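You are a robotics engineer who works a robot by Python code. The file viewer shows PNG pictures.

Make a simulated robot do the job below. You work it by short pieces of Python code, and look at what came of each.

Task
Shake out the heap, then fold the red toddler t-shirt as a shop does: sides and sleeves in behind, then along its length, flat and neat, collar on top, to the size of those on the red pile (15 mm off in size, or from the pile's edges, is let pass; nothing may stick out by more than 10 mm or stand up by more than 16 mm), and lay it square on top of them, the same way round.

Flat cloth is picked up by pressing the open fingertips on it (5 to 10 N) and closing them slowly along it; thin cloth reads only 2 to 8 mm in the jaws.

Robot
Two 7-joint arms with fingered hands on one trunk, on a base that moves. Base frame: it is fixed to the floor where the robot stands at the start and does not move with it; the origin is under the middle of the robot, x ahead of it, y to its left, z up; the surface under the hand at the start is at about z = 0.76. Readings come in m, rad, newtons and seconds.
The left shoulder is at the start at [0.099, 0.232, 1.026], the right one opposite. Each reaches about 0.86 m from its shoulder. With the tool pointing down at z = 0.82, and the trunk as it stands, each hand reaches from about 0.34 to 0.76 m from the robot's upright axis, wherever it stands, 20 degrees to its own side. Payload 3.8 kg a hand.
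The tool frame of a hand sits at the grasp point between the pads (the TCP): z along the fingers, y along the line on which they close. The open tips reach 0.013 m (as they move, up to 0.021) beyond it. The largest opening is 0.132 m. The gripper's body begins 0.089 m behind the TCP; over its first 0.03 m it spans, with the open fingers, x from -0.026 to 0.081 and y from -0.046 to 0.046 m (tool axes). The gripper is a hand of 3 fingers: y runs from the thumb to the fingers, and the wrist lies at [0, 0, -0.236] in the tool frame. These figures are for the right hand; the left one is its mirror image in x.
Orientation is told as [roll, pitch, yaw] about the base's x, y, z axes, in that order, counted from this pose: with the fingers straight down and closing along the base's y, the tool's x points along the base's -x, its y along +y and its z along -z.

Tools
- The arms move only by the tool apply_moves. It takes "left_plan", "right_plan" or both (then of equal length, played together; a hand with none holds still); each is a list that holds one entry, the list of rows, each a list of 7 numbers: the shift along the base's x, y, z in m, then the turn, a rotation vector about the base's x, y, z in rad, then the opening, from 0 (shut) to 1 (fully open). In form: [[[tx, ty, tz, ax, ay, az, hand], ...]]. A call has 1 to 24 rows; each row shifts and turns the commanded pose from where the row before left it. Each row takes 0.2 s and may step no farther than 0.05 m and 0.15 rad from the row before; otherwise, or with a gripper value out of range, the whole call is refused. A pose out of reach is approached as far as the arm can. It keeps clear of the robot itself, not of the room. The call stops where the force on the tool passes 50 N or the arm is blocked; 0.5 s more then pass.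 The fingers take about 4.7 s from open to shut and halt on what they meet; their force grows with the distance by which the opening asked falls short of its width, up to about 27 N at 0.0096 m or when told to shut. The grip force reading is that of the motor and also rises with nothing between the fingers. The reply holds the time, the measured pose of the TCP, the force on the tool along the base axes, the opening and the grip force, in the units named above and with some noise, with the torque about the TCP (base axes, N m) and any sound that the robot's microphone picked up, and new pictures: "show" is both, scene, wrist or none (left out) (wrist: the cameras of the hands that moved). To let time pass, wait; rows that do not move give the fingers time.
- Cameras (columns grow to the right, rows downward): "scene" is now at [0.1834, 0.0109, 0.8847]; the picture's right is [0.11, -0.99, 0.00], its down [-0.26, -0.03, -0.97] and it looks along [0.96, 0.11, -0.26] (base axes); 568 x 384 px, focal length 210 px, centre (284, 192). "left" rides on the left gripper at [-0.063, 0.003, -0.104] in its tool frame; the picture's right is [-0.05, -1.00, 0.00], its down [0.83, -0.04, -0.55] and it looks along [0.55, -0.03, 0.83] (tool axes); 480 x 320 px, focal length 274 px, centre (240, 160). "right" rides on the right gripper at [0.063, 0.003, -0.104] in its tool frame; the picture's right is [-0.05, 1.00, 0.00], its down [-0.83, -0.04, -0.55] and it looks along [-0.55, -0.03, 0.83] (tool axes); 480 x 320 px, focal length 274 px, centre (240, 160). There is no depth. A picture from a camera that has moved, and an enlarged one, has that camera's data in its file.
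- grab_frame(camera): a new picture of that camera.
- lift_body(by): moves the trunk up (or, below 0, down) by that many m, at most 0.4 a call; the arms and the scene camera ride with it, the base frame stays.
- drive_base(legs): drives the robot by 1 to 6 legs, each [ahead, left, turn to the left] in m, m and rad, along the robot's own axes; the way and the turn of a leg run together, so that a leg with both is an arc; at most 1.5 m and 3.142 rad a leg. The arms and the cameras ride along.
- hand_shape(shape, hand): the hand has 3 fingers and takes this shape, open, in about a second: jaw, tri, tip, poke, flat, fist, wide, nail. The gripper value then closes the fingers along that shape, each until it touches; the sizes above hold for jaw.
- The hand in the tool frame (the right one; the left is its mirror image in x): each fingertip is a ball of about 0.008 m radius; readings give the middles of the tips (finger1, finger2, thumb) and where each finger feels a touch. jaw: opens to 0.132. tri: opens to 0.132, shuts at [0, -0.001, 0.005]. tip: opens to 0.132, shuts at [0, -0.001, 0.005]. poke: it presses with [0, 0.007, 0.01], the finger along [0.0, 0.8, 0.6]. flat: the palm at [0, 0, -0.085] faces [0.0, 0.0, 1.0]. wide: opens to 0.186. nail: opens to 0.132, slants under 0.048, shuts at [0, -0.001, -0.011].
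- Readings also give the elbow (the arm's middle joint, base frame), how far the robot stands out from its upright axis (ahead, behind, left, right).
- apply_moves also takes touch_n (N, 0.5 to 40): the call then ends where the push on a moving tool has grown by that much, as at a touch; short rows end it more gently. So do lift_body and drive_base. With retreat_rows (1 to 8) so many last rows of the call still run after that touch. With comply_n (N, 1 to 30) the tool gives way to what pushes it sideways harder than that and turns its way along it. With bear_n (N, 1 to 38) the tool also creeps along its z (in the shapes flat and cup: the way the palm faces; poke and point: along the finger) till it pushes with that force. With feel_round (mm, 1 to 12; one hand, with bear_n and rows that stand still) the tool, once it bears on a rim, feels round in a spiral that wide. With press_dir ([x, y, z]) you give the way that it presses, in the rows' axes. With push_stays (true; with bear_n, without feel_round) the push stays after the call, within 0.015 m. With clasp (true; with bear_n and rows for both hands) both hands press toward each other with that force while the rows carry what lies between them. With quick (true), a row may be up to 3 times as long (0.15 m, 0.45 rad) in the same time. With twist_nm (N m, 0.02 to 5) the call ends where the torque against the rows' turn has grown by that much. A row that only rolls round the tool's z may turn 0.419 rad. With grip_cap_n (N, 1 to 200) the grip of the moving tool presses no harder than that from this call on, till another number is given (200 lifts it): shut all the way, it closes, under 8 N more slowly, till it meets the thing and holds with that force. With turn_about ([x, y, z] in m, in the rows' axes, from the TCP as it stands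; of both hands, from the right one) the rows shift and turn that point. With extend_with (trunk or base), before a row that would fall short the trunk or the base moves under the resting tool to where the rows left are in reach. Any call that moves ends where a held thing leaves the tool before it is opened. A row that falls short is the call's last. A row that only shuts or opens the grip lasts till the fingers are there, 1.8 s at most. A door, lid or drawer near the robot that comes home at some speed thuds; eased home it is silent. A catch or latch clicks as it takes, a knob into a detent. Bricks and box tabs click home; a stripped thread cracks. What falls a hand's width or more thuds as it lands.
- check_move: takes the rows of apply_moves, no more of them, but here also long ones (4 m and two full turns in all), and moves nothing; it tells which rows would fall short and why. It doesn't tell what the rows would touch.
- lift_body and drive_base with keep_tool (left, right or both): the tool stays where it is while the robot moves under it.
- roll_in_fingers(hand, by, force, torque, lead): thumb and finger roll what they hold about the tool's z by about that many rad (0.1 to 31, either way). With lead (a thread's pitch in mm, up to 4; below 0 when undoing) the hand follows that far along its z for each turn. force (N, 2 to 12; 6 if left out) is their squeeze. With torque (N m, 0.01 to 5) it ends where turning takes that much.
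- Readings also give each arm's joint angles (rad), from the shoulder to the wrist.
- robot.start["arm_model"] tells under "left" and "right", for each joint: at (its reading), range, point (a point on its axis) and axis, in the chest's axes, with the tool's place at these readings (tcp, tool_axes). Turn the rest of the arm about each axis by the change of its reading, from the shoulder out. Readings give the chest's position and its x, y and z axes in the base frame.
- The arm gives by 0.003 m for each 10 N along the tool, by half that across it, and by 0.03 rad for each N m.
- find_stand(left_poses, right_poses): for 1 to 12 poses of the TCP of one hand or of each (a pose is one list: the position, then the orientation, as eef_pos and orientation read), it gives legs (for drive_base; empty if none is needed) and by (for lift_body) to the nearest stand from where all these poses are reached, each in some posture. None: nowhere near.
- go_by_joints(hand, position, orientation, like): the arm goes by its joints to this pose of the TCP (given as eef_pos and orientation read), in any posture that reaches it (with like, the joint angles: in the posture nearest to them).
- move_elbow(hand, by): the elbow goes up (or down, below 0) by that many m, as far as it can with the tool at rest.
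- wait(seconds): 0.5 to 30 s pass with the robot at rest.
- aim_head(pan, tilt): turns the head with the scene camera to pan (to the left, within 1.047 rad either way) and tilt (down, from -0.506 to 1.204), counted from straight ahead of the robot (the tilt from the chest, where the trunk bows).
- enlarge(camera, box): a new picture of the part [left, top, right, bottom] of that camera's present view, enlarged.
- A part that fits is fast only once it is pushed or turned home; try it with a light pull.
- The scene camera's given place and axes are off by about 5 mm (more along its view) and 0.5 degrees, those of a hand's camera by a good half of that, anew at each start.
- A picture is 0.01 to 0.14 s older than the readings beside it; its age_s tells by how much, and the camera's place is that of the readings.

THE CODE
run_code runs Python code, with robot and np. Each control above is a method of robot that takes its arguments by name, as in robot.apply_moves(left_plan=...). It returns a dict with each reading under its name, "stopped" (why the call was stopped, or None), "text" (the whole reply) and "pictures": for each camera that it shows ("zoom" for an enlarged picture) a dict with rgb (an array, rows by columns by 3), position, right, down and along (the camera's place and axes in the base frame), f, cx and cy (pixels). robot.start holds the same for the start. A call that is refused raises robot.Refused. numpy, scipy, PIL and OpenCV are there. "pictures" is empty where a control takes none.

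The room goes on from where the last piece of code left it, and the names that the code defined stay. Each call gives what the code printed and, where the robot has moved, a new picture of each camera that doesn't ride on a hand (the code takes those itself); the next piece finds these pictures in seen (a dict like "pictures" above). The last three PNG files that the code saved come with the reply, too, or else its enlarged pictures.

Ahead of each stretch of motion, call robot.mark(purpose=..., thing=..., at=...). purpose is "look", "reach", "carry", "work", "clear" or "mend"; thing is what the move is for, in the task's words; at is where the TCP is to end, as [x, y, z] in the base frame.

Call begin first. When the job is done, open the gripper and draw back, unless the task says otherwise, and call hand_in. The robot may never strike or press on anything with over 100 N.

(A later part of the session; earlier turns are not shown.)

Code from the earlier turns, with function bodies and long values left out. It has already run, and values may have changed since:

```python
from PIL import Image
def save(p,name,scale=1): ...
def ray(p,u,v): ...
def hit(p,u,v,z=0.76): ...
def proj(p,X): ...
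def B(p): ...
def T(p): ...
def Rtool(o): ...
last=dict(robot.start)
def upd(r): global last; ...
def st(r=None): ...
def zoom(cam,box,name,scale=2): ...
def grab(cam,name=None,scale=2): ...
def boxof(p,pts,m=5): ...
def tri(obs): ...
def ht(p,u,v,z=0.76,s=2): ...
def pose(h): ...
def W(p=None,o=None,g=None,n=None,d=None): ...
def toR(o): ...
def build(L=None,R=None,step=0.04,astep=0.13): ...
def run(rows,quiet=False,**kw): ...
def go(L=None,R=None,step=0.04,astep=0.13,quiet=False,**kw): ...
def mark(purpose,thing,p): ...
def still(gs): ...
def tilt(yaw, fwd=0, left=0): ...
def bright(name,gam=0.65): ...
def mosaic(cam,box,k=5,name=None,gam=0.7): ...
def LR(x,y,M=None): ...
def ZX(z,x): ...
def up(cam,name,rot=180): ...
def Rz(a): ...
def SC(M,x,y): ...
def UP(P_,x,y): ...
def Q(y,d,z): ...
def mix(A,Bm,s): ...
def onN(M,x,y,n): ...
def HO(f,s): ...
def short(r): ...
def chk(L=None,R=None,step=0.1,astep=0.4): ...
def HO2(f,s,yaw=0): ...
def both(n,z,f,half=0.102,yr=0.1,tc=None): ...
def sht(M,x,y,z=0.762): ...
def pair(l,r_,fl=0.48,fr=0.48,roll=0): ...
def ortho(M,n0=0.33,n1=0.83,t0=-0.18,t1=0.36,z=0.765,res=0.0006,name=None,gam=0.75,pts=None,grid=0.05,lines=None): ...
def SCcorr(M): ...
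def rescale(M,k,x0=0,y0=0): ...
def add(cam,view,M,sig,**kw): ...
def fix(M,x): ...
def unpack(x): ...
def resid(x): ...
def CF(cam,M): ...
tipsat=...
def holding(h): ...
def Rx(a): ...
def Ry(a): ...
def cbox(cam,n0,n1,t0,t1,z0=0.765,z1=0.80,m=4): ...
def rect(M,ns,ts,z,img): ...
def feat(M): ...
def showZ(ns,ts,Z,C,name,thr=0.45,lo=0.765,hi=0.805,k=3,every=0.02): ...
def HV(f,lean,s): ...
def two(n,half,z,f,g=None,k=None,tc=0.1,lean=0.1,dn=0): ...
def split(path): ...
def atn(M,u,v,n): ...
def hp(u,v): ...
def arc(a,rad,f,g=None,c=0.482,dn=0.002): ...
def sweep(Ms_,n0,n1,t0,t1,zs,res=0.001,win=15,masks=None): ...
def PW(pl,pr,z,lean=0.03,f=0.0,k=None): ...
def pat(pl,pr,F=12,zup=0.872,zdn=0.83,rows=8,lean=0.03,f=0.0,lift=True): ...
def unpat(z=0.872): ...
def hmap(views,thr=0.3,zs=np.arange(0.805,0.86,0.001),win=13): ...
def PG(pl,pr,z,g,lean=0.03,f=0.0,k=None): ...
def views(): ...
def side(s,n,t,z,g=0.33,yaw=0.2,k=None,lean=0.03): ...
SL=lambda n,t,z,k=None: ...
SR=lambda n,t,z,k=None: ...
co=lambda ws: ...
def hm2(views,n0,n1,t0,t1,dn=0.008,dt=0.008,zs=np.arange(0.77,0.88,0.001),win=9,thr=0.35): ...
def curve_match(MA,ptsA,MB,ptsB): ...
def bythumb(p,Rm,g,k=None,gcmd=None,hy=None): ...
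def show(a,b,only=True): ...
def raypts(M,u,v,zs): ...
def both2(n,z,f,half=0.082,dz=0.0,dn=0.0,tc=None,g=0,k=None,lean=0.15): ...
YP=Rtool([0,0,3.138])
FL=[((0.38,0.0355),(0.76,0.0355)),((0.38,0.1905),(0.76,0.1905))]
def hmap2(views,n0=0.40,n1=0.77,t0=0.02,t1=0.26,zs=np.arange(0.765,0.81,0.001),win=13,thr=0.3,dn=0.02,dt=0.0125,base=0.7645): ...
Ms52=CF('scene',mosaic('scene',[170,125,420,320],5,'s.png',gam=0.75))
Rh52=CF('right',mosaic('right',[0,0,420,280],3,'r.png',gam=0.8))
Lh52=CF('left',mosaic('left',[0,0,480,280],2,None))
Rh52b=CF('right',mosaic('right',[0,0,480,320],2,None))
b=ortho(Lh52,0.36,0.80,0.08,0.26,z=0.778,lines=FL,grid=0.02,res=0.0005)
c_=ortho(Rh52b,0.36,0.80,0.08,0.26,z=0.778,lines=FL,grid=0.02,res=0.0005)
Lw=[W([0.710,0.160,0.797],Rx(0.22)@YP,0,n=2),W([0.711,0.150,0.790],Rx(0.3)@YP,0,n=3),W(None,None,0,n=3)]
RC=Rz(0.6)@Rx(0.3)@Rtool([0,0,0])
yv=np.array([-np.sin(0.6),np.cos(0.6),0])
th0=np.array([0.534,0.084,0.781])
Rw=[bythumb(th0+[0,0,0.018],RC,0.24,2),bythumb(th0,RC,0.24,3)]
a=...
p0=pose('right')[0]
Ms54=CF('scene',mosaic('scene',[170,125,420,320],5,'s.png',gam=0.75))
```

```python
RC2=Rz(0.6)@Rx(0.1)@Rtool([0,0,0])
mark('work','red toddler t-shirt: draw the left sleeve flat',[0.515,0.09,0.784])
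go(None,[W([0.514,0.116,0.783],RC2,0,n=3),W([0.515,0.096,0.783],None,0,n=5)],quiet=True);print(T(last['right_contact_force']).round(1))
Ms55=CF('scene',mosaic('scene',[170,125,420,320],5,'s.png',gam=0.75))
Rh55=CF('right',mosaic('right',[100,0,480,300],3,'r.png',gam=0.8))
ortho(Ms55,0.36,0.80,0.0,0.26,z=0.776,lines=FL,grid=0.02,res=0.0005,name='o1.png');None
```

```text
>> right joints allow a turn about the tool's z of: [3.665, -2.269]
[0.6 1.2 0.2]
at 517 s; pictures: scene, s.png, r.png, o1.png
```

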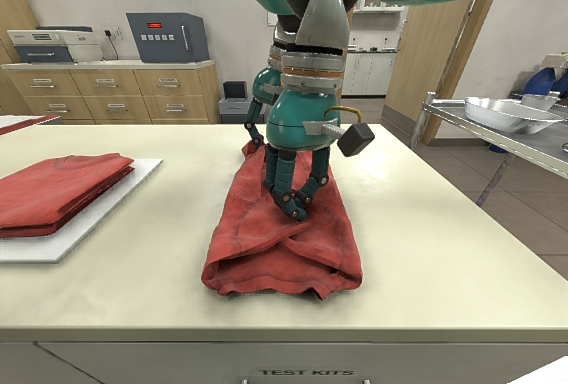

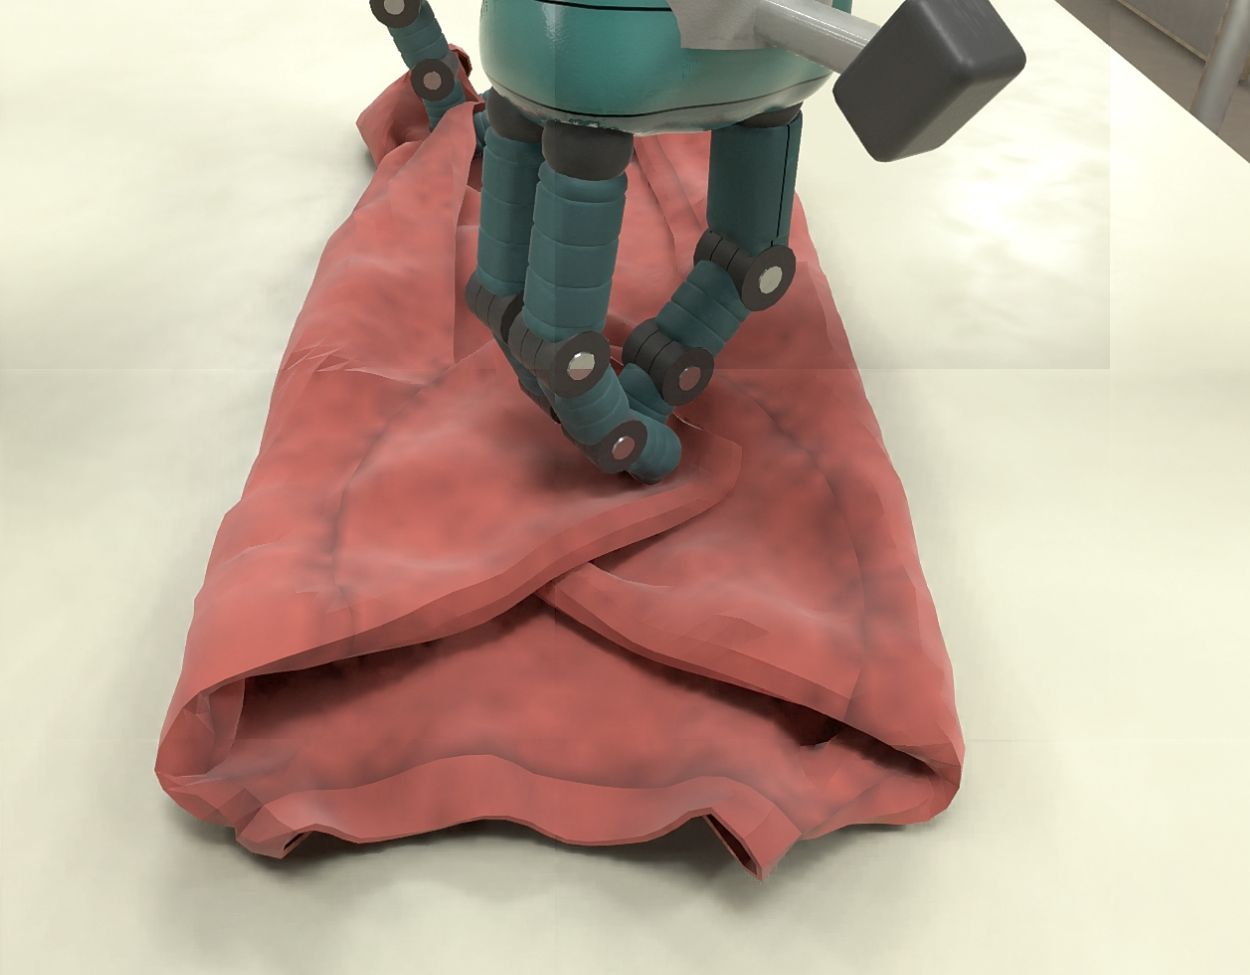

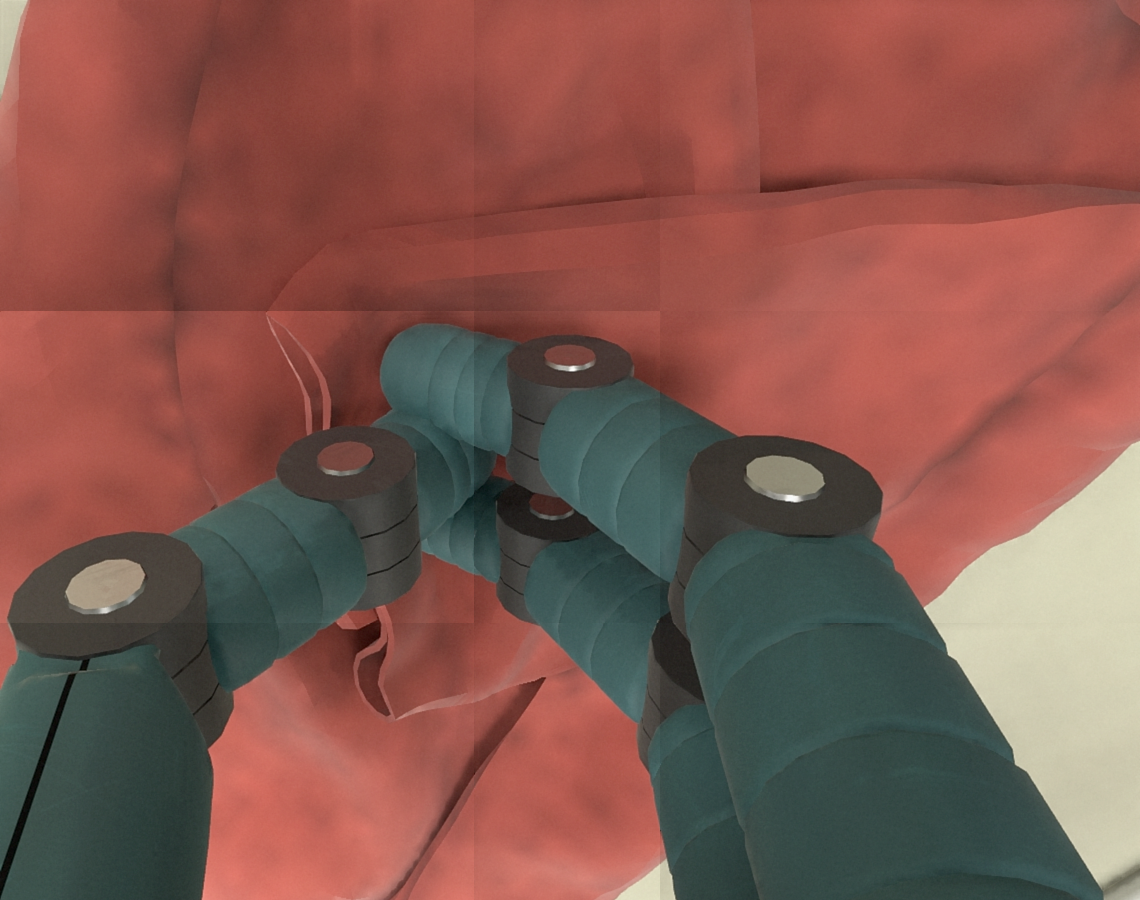

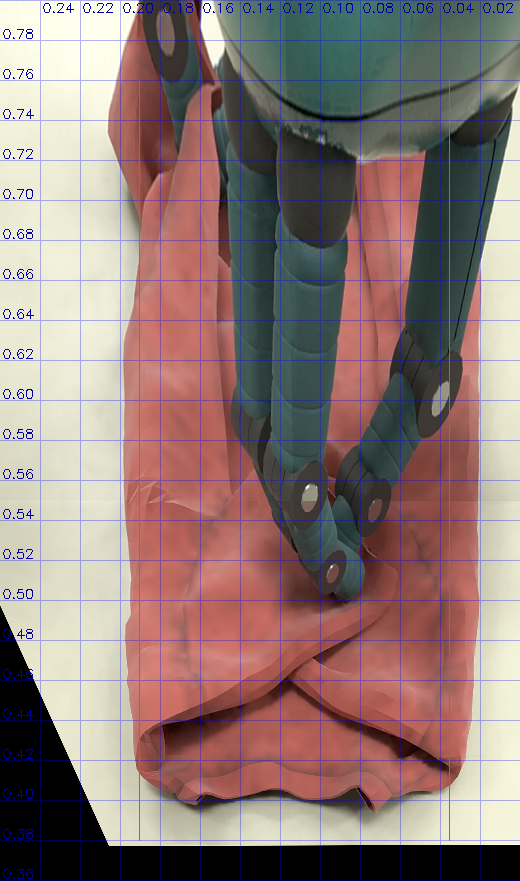

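```python
mark('mend','red toddler t-shirt: draw the right side in again',[0.508,0.125,0.782])
go(None,[W([0.514,0.098,0.7812],None,0,n=2),W([0.509,0.118,0.7812],None,0,n=5)],quiet=True);print(T(last['right_contact_force']).round(1))
Ms56=CF('scene',mosaic('scene',[170,125,420,320],5,'s.png',gam=0.75))
Rh56=CF('right',mosaic('right',[0,0,480,300],3,'r.png',gam=0.8))
def edges(M,z=0.776,ns=np.arange(0.42,0.76,0.03),t0=-0.02,t1=0.26):
    im=ortho(M,0.36,0.80,t0,t1,z=z,grid=None,res=0.0005,gam=1).astype(float)
    red=(im[...,0]>1.35*im[...,1])&(im[...,0]>40)
    out=[]
    for n in ns:
        j=np.where(red[int((0.80-n)/0.0005)])[0]
        out.append((round(n,2),round(t1-j.min()*0.0005,4),round(t1-j.max()*0.0005,4),round((j.max()-j.min())*0.0005,4)) if len(j) else (round(n,2),))
    for o in out: print(*o)
edges(Ms55);print();edges(Ms56)
```

```text
>> right joints allow a turn about the tool's z of: [3.665, -2.269]
[0.7 0.3 0.3]
0.42 0.1925 0.028 0.1645
0.45 0.195 0.0245 0.1705
0.48 0.1975 0.0225 0.175
0.51 0.1945 0.0215 0.173
0.54 0.197 0.022 0.175
0.57 0.198 0.021 0.177
0.6 0.1975 0.021 0.1765
0.63 0.1975 0.0215 0.176
0.66 0.192 0.02 0.172
0.69 0.19 0.0515 0.1385
0.72 0.201 0.048 0.153
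0.75 0.204 0.1495 0.0545

0.42 0.2 0.0335 0.1665
0.45 0.204 0.03 0.174
0.48 0.2035 0.0285 0.175
0.51 0.201 0.0275 0.1735
0.54 0.2025 0.028 0.1745
0.57 0.202 0.0265 0.1755
0.6 0.2005 0.024 0.1765
0.63 0.198 0.023 0.175
0.66 0.193 0.0215 0.1715
0.69 0.1905 0.0395 0.151
0.72 0.2005 0.0435 0.157
0.75 0.2035 0.1975 0.006
at 519 s; pictures: scene, s.png, r.png
```

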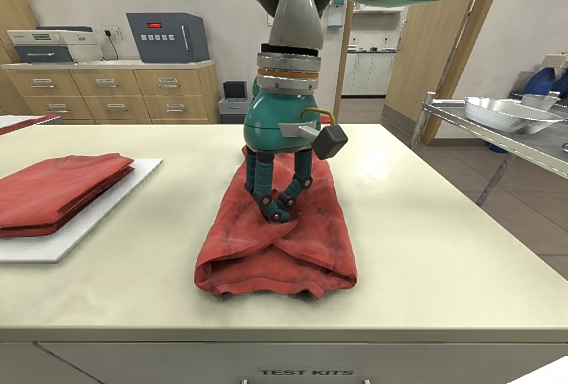

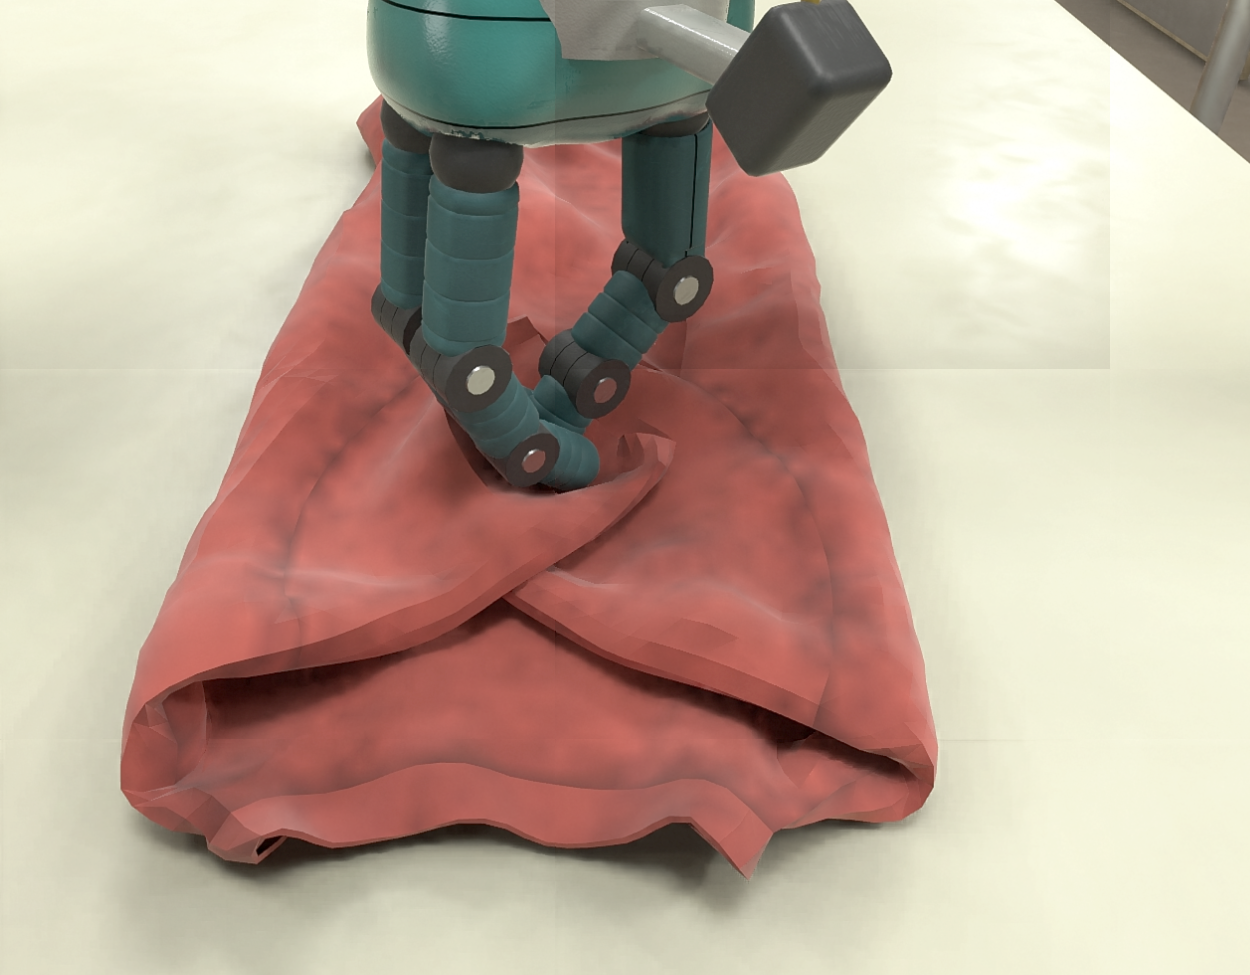

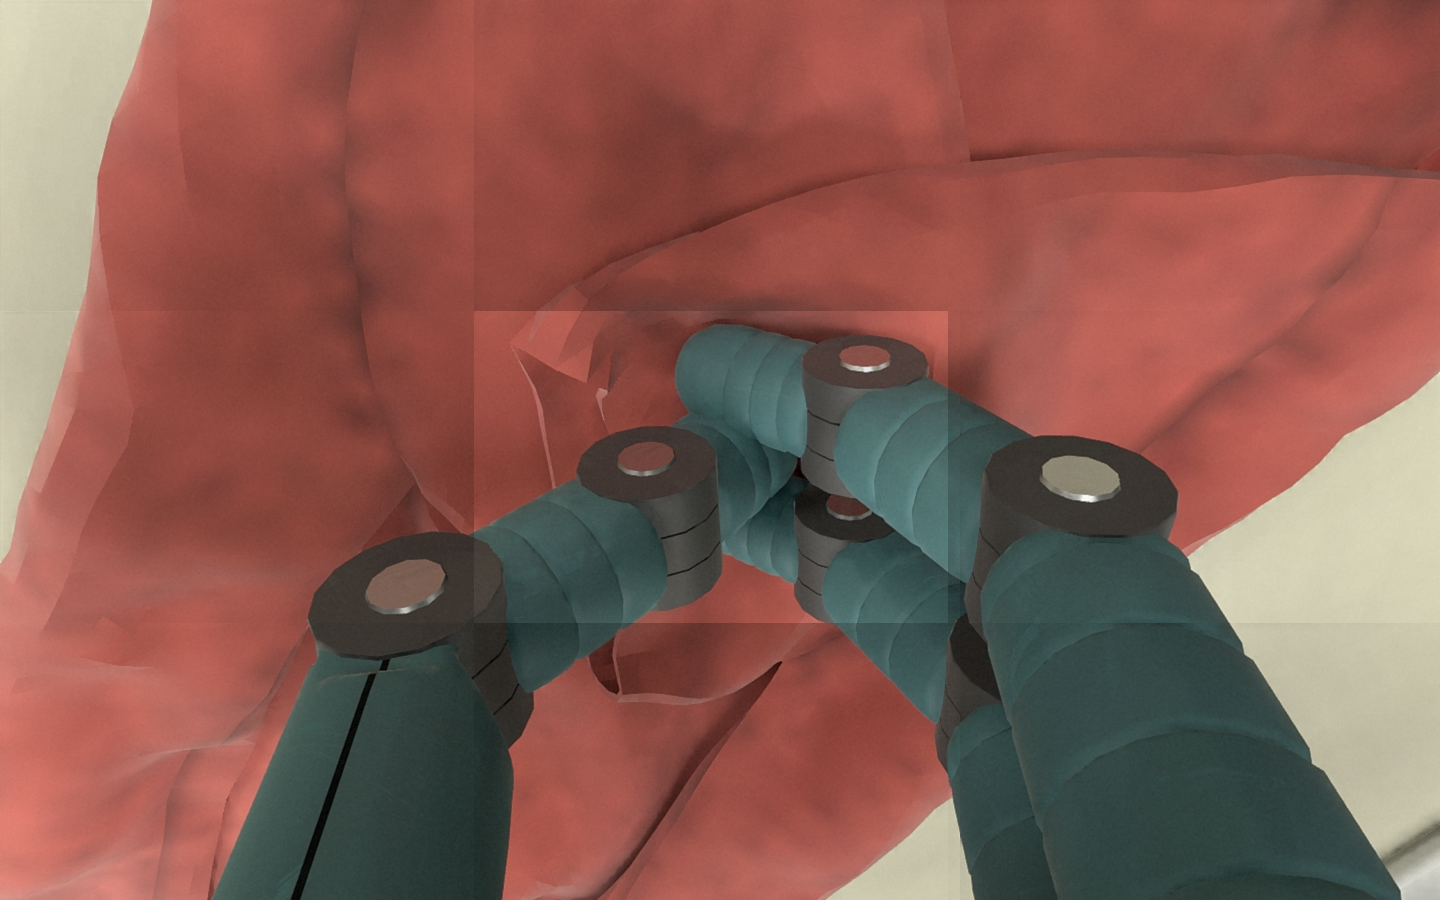

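```python
RLs=Rz(2.42)@Rx(-0.1)@Rtool([0,0,0])
Lw=[W([0.711,0.143,0.791],Rx(0.2)@YP,0.18,n=4),W([0.711,0.134,0.798],Rx(0.08)@YP,0.18,n=2),W([0.70,0.14,0.84],YP,0.21,n=2),W([0.59,0.125,0.86],Rtool([0,0,2.7]),0.21),W([0.492,0.102,0.825],RLs,0.21)]
Rw=[W([0.509,0.118,0.82],None,0.2,n=4),W([0.50,0.08,0.85],Rtool([0.05,0,0.75]),0.21,n=2),W([0.49,0.03,0.875],Rtool([0.05,0,0.9]),0.21,n=2),W([0.48,-0.06,0.90],Rtool([0.05,0,1.0]),0.21),W([0.48,-0.09,0.90],None,0.21)]
if chk(co(Lw+[W([0.492,0.102,0.781])]),co(Rw+[W()]),step=0.05):
    mark('mend','red toddler t-shirt: left sleeve, to lift it off the right one',[0.492,0.102,0.785])
    go(Lw,Rw,step=0.03)
    print([q.round(4) for q in tipsat('left',0)])
    Ms57=CF('scene',mosaic('scene',[170,125,420,320],5,'s.png',gam=0.75))
    Lh57=CF('left',mosaic('left',[60,0,380,280],4,'l.png',gam=0.8))
    ortho(Lh57,0.43,0.57,0.04,0.18,0.784,0.0002,pts=tipsat('left',0),grid=0.02,name='o1.png')
    edges(Ms57)
```

```text
['every row is in reach']
  >> left joints allow a turn about the tool's z of: [5.585, -1.222] | right joints allow a turn about the tool's z of: [4.189, -1.745]
left T [0.493  0.1012 0.8246] rpyT [-0.107  0.004  2.415] F [-0.2  0.6  0.3] w 0.0288 gf 0.0 q [ 2.47  0.46 -2.12  1.93 -1.29  0.81  2.54]
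right T [ 0.4802 -0.091   0.8997] rpyT [ 0.047 -0.004  0.998] F [ 0.4  0.9 -0.3] w 0.0288 gf 0.0 q [ 1.7   1.36 -1.2   2.27  1.7  -1.48 -1.26]
stopped None t 522.2
[array([0.4697, 0.093 , 0.8167]), array([0.4874, 0.0774, 0.8176]), array([0.5085, 0.1183, 0.8231])]
0.42 0.2 0.0335 0.1665
0.45 0.205 0.03 0.175
0.48 0.204 0.0285 0.1755
0.51 0.202 0.0265 0.1755
0.54 0.204 0.027 0.177
0.57 0.2035 0.026 0.1775
0.6 0.2005 0.0625 0.138
0.63 0.199 0.063 0.136
0.66 0.197 0.0625 0.1345
0.69 0.192 0.062 0.13
0.72 0.2005 0.062 0.1385
0.75 0.2065 0.0615 0.145
at 522 s; pictures: scene, s.png, l.png, o1.png
```

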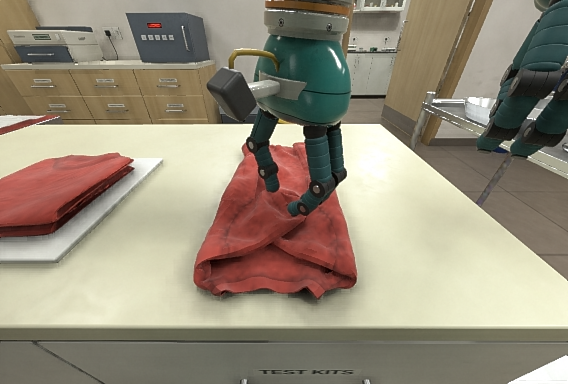

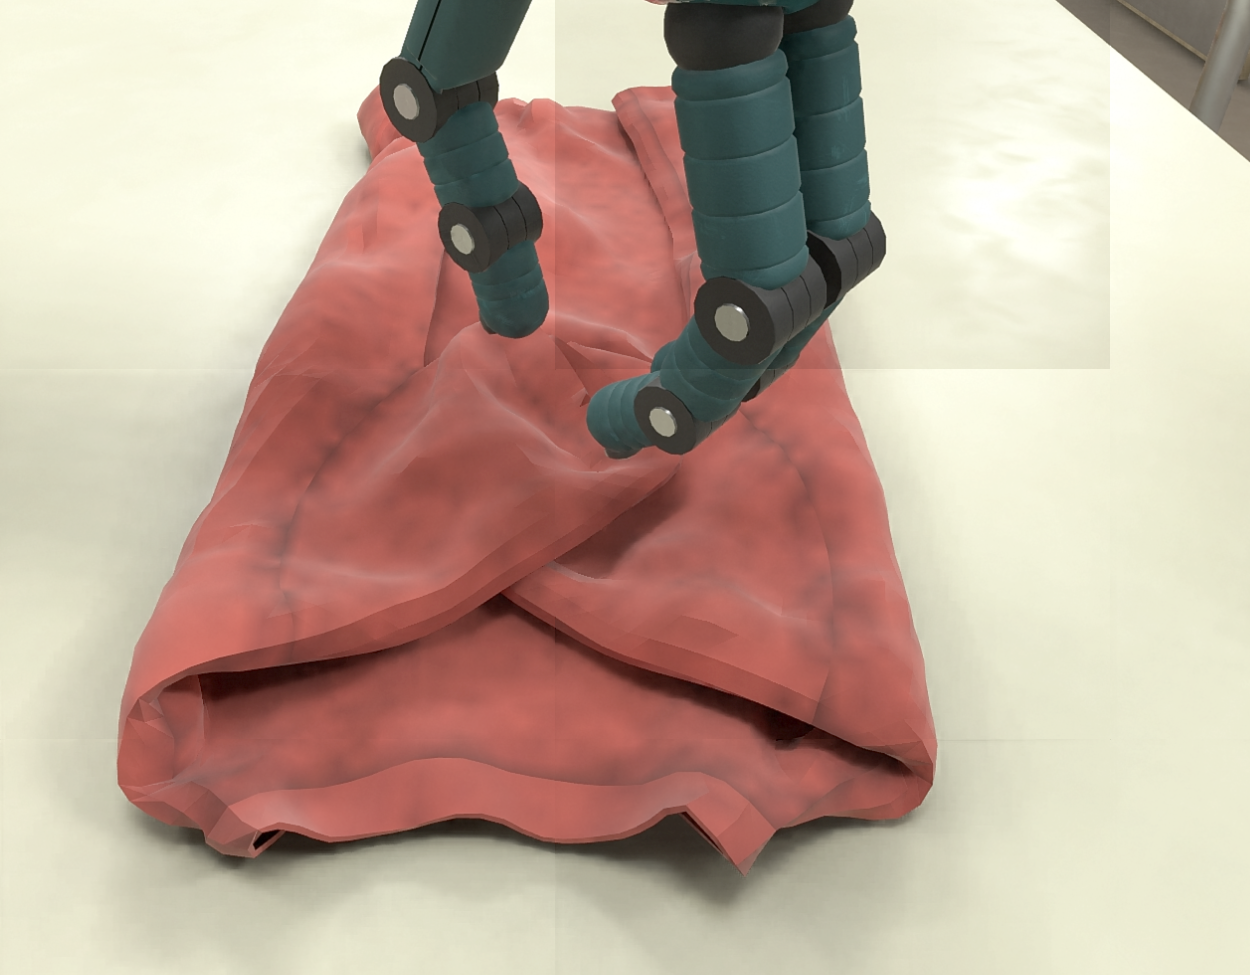

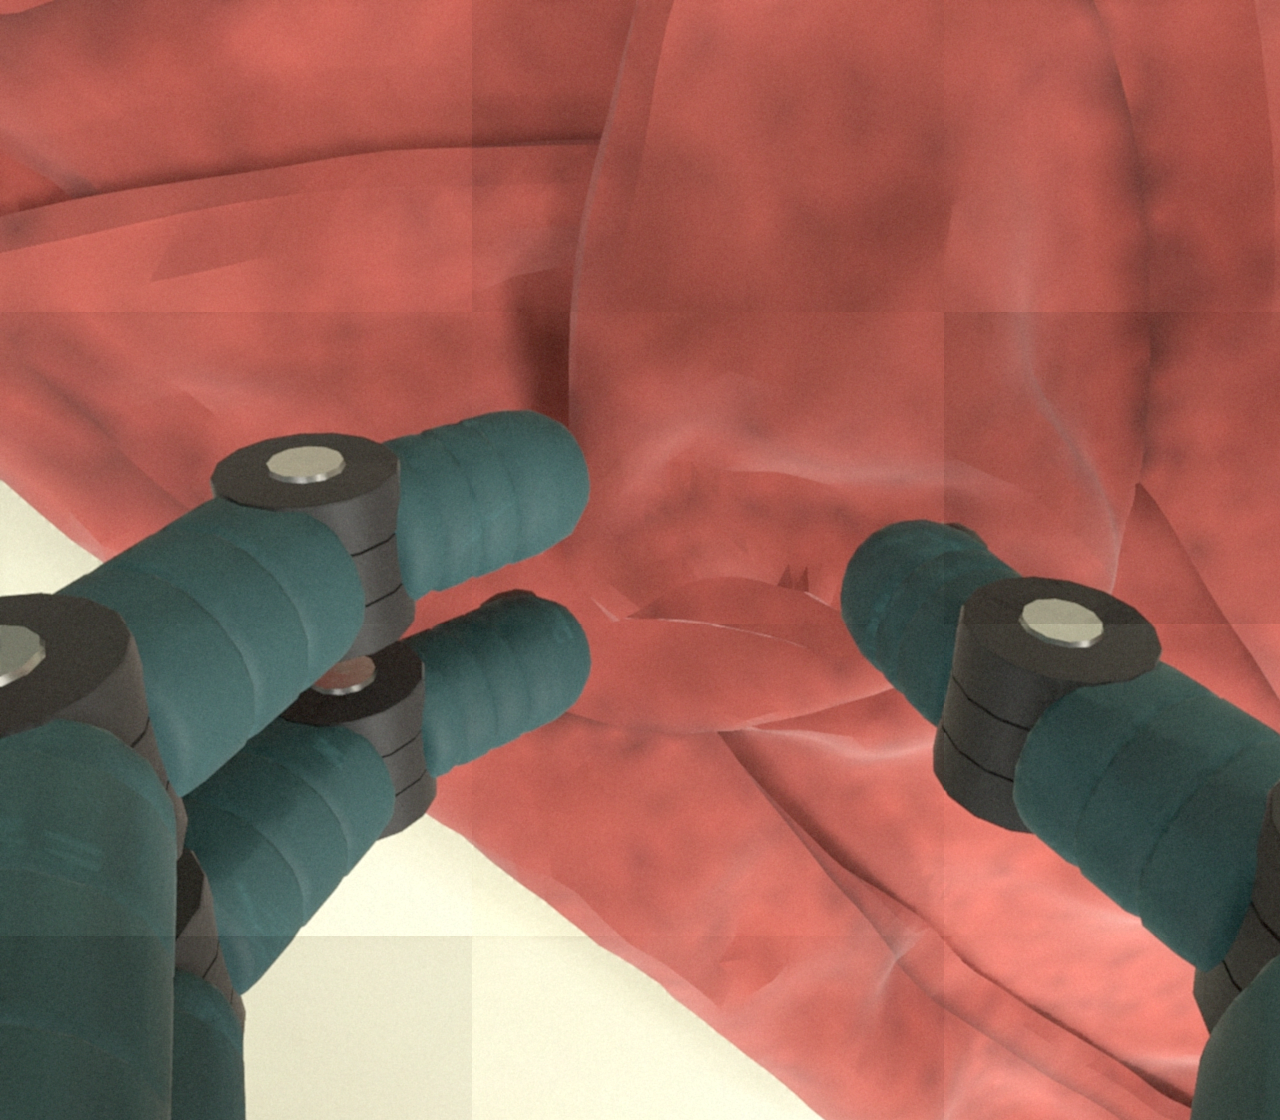

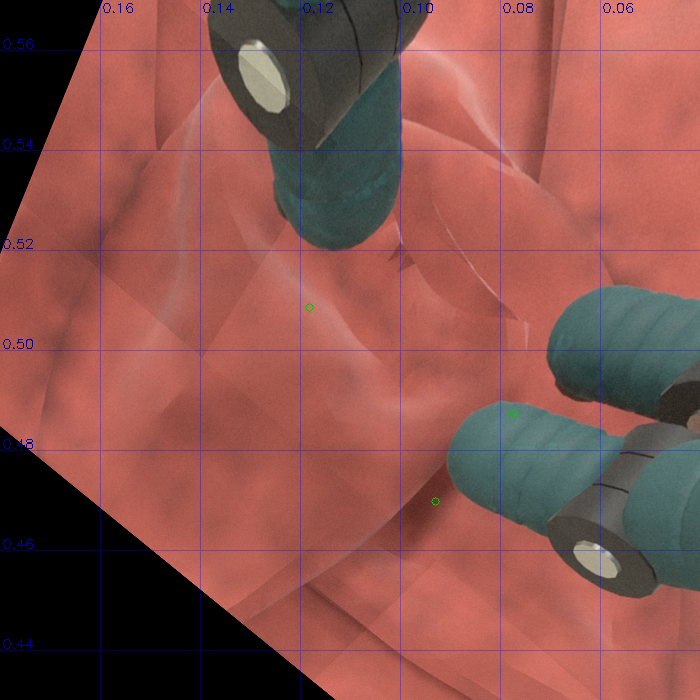

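```python
RLs=Rz(2.42)@Rx(-0.25)@Rtool([0,0,0]);yl=np.array([-np.sin(2.42),np.cos(2.42),0])
c0=np.array([0.4815,0.0955,0.786])
Lw=[W(c0+[0,0,0.018],RLs,0.21,n=2),W(c0,RLs,0.21,n=3),W(c0-yl*0.017,RLs,0.21,n=4)]
go(Lw,None,quiet=True);print([q.round(4) for q in tipsat('left',0)])
Lh58=CF('left',mosaic('left',[100,20,340,240],4,'l.png',gam=0.8))
Mz=CF('scene',mosaic('scene',[240,180,350,280],6,'s.png',gam=0.75))
```

```text
>> left joints allow a turn about the tool's z of: [5.76, -0.873]
[array([0.471 , 0.1011, 0.7758]), array([0.4887, 0.0856, 0.7765]), array([0.5087, 0.1256, 0.7884])]
at 525 s; pictures: scene, l.png, s.png
```

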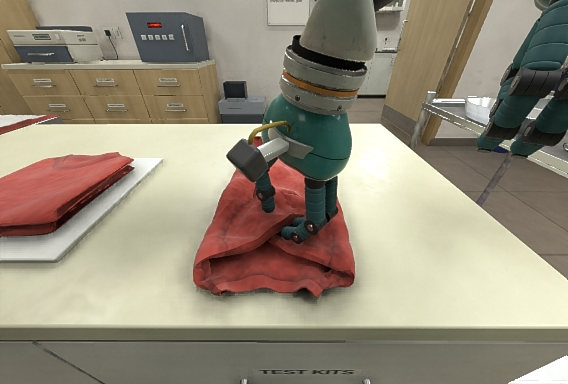

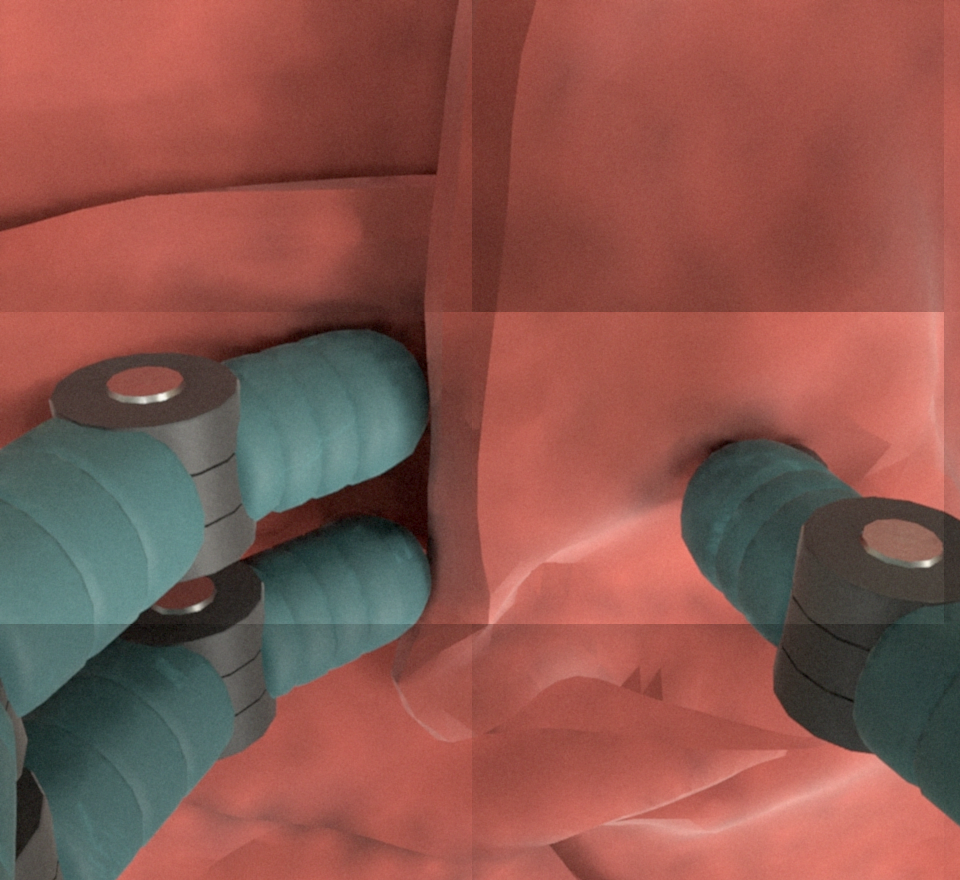

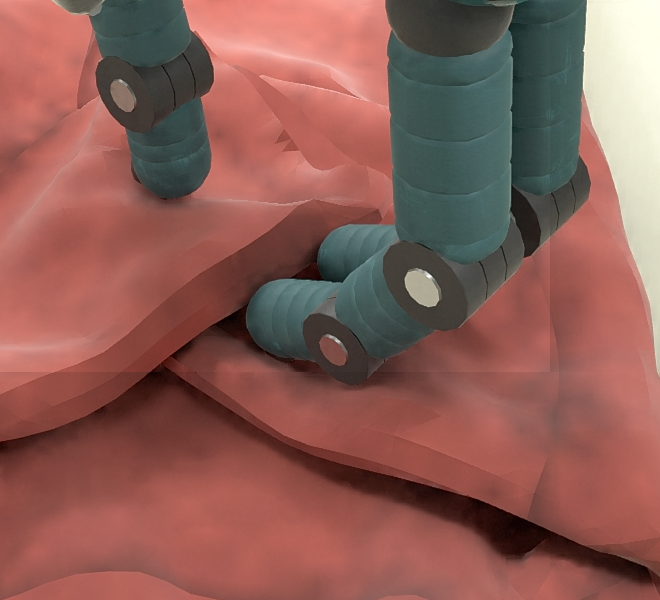

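```python
c1=pose('left')[0]
Lw=[W(c1+yl*0.008*k/5+[0,0,-0.0032*min(1,k/3)],None,max(0,0.21*(1-k/5))) for k in range(1,6)]+[W(None,None,0,n=4)]
mark('mend','red toddler t-shirt: lift the left sleeve off the right one',[0.50,0.25,0.86])
go(Lw,None,quiet=True);print(holding('left'),last['left_gripper_force'],pose('left')[0])
if holding('left')[0]<-0.003:
    c2=pose('left')[0]
    go([W(c2+[0,0.004,0.02],None,0,n=3),W(c2+[0,0.02,0.042],None,0,n=3)],None,quiet=True)
print(holding('left'))
Lh59=CF('left',mosaic('left',[60,0,380,280],3,'l.png',gam=0.8))
Ms59=CF('scene',mosaic('scene',[170,125,420,320],5,'s.png',gam=0.75))
```

```text
>> left joints allow a turn about the tool's z of: [5.76, -0.873]
(-0.0042, 0.0109) 27.1 [0.4876 0.1025 0.783 ]
  >> left joints allow a turn about the tool's z of: [5.585, -0.873]
(-0.0042, 0.010249999999999999)
at 529 s; pictures: scene, l.png, s.png
```

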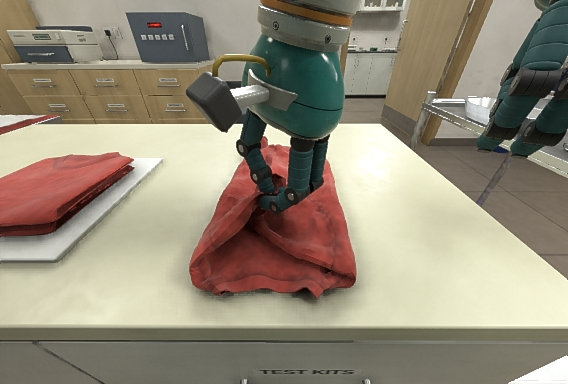

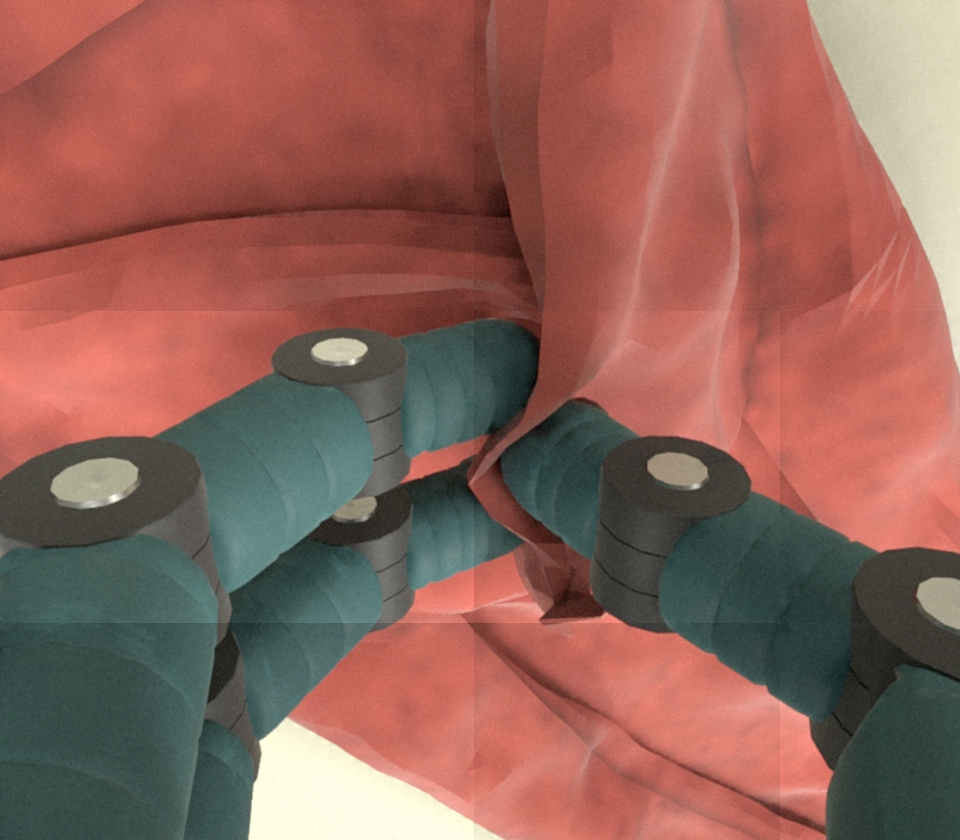

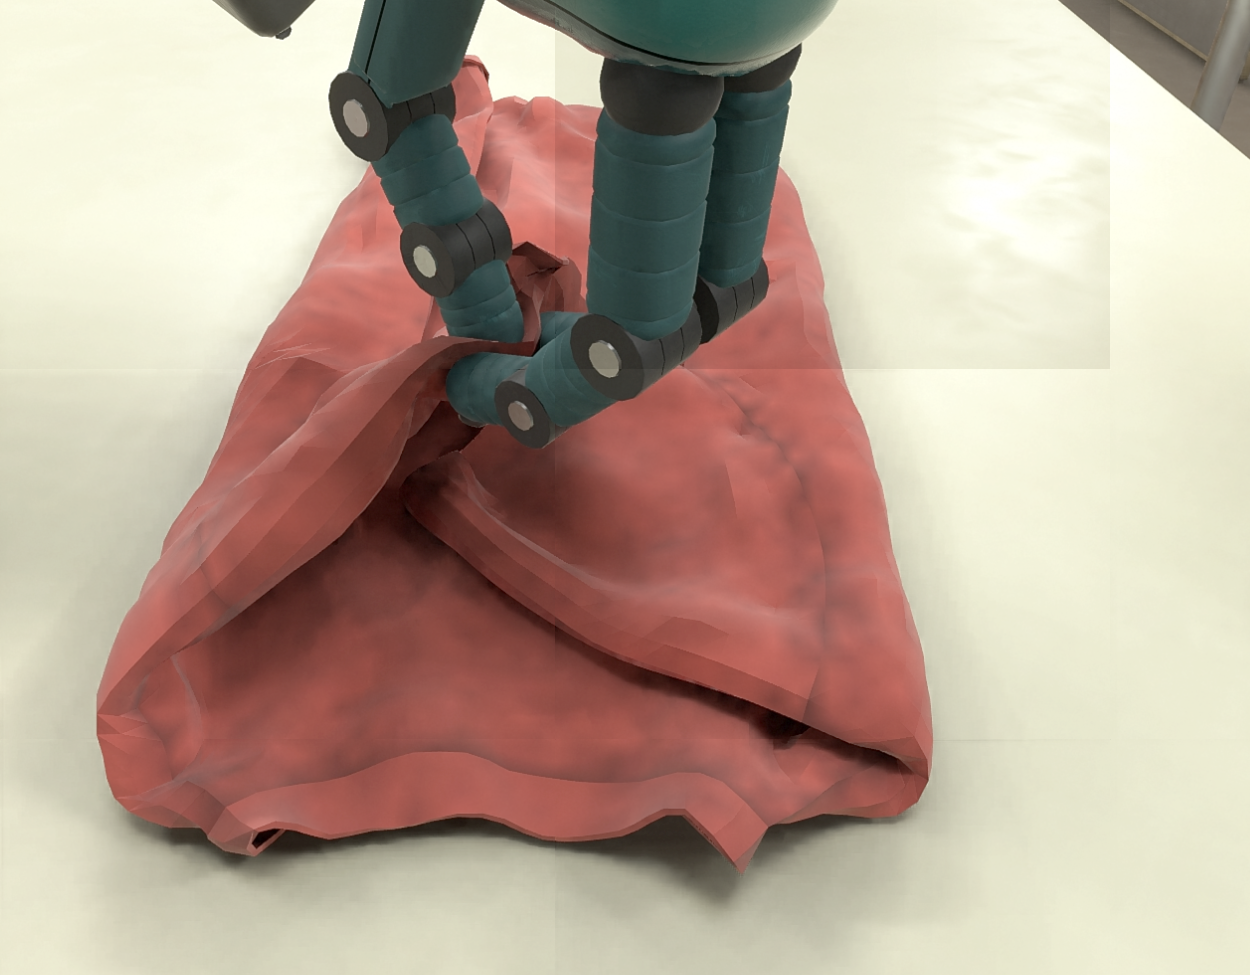

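```python
for u,v in [(403,505),(470,563),(560,622),(680,678)]: print(T(hit(Ms59,u,v,0.779)).round(4))
RLo=Rx(-0.6)@Rz(2.42)@Rx(-0.25)@Rtool([0,0,0])
RRs=Rx(0.1)@Rz(1.1)@Rx(-0.28)@Rtool([0,0,0]);yr=np.array([-np.sin(1.1),np.cos(1.1),0])
Lw=[W([0.490,0.17,0.856],Rx(-0.25)@RLs,0),W([0.492,0.215,0.864],Rx(-0.48)@RLs,0),W([0.493,0.24,0.858],RLo,0)]
Rw=[W([0.475,-0.03,0.88],None,0.21),W([0.467,0.05,0.85],RRs,0.21),W([0.461,0.118,0.82],RRs,0.21)]
if chk(co(Lw+[W(),W()]),co(Rw+[W([0.47,0.113,0.783]),W([0.465,0.148,0.80])]),step=0.04):
    mark('mend','red toddler t-shirt: right sleeve',[0.461,0.118,0.786])
    go(Lw,Rw,step=0.02);print(holding('left'),[q.round(4) for q in tipsat('right',0)])
    Ms60=CF('scene',mosaic('scene',[150,125,420,320],4,'s.png',gam=0.75))
    Rh60=CF('right',mosaic('right',[100,0,420,280],3,'r.png',gam=0.8))
    ortho(Rh60,0.40,0.54,0.06,0.20,0.781,0.0002,pts=tipsat('right',0),grid=0.02,name='o1.png')
```

```text
[0.4862 0.151  0.779 ]
[0.4667 0.1323 0.779 ]
[0.4491 0.1106 0.779 ]
[0.4342 0.0849 0.779 ]
['every row is in reach']
  >> left joints allow a turn about the tool's z of: [5.585, -0.698] | right joints allow a turn about the tool's z of: [3.84, -2.443]
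left T [0.4921 0.2402 0.8579] rpyT [0.225 0.384 2.518] F [-0.2 -0.6  0.2] w 0.0078 gf 27.0 q [ 2.26  1.38 -2.15  2.38 -1.78  0.56  2.38]
right T [0.4611 0.1177 0.8199] rpyT [-0.227 -0.084  1.101] F [0.6 0.7 0.1] w 0.0288 gf 0.1 q [ 1.78  0.55 -1.43  2.14  1.18 -1.6  -0.68]
stopped None t 531.6
(-0.0039, 0.00995) [array([0.4378, 0.1167, 0.8094]), array([0.4485, 0.1381, 0.8107]), array([0.4813, 0.1067, 0.8211])]
at 532 s; pictures: scene, s.png, r.png, o1.png
```

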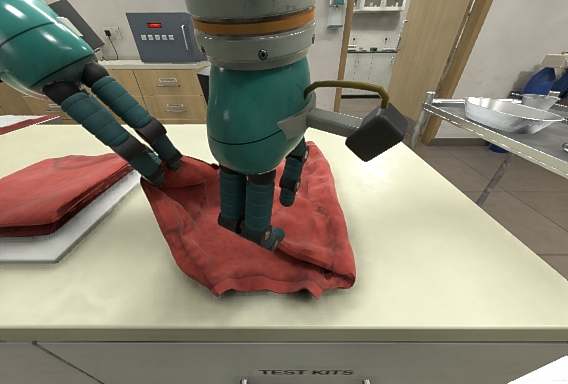

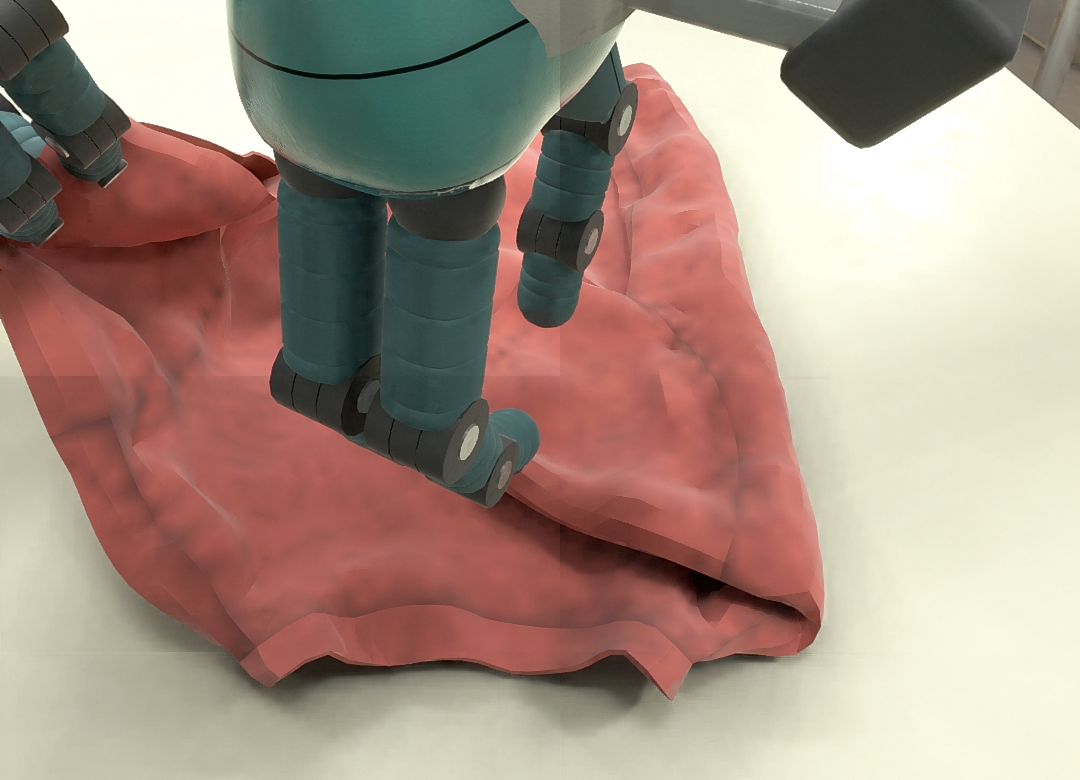

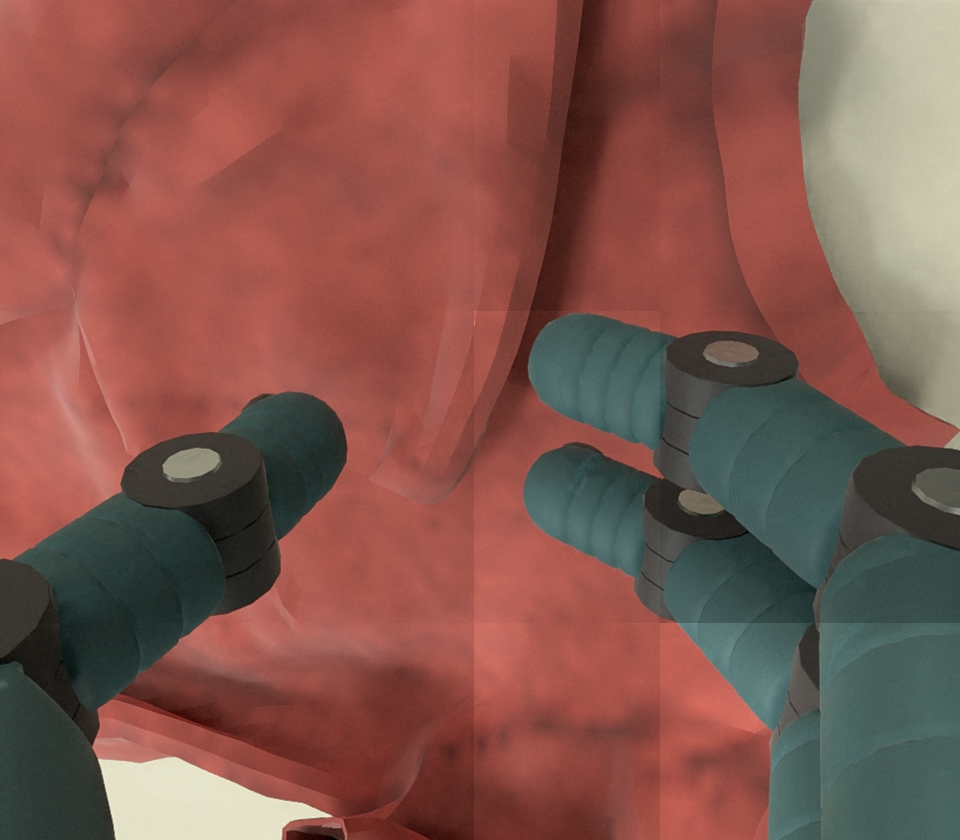

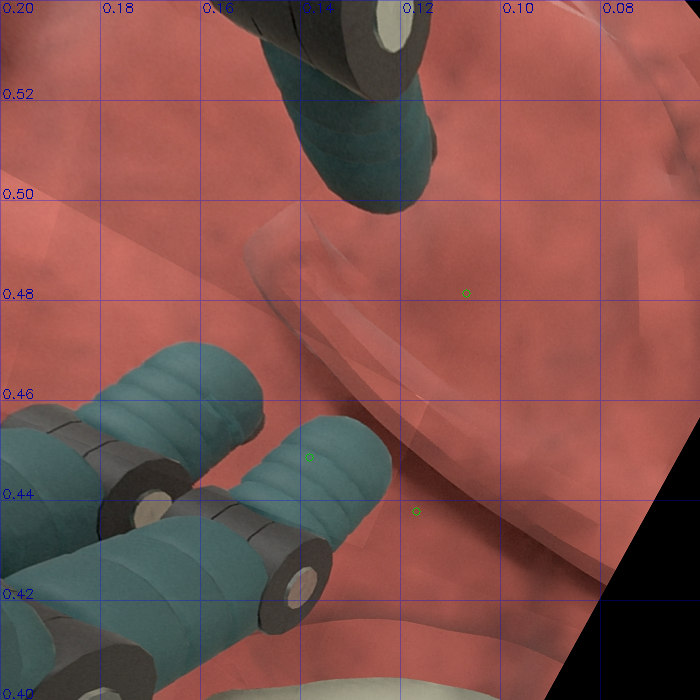

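```python
RRs=Rx(0.05)@Rz(0.9)@Rx(-0.26)@Rtool([0,0,0]);yr=np.array([-np.sin(0.9),np.cos(0.9),0])
c0=np.array([0.472,0.1275,0.7855])
Rw=[W(c0+[0,0,0.016],RRs,0.21,n=3),W(c0,RRs,0.21,n=3),W(c0-yr*0.011,RRs,0.21,n=3)]
c1=c0-yr*0.011
Rw+=[W(c1+yr*0.008*k/5+[0,0,-0.0035*min(1,k/3)],None,max(0,0.21*(1-k/5))) for k in range(1,6)]+[W(None,None,0,n=4)]
if chk(None,co(Rw[:3])):
    go(None,Rw,quiet=True);print(holding('right'),last['right_gripper_force'],pose('right')[0])
    c2=pose('right')[0]
    if holding('right')[0]<-0.003:
        mark('work','red toddler t-shirt: draw the right side and sleeve in',c2+[-0.006,0.026,0.008])
        go(None,[W(c2+[-0.002,0.006,0.013],None,0,n=2),W(c2+[-0.006,0.024,0.013],None,0,n=4)],quiet=True)
    print(holding('right'))
    Ms61=CF('scene',mosaic('scene',[170,125,420,320],5,'s.png',gam=0.75))
    Rh61=CF('right',mosaic('right',[0,0,420,280],3,'r.png',gam=0.8))
    edges(Ms61)
```

```text
['every row is in reach']
  >> right joints allow a turn about the tool's z of: [3.84, -2.443]
(-0.0061, 0.01055) 27.1 [0.4753 0.1256 0.7821]
  >> right joints allow a turn about the tool's z of: [3.665, -2.443]
(-0.0047, 0.00885)
0.42 0.214 0.0465 0.1675
0.45 0.238 0.045 0.193
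0.48 0.2515 0.042 0.2095
0.51 0.26 0.0395 0.2205
0.54 0.26 0.0415 0.2185
0.57 0.212 0.039 0.173
0.6 0.208 0.0355 0.1725
0.63 0.1905 0.033 0.1575
0.66 0.0655 0.031 0.0345
0.69 0.0675 0.029 0.0385
0.72 0.1405 0.032 0.1085
0.75 0.156 0.036 0.12
at 538 s; pictures: scene, s.png, r.png
```

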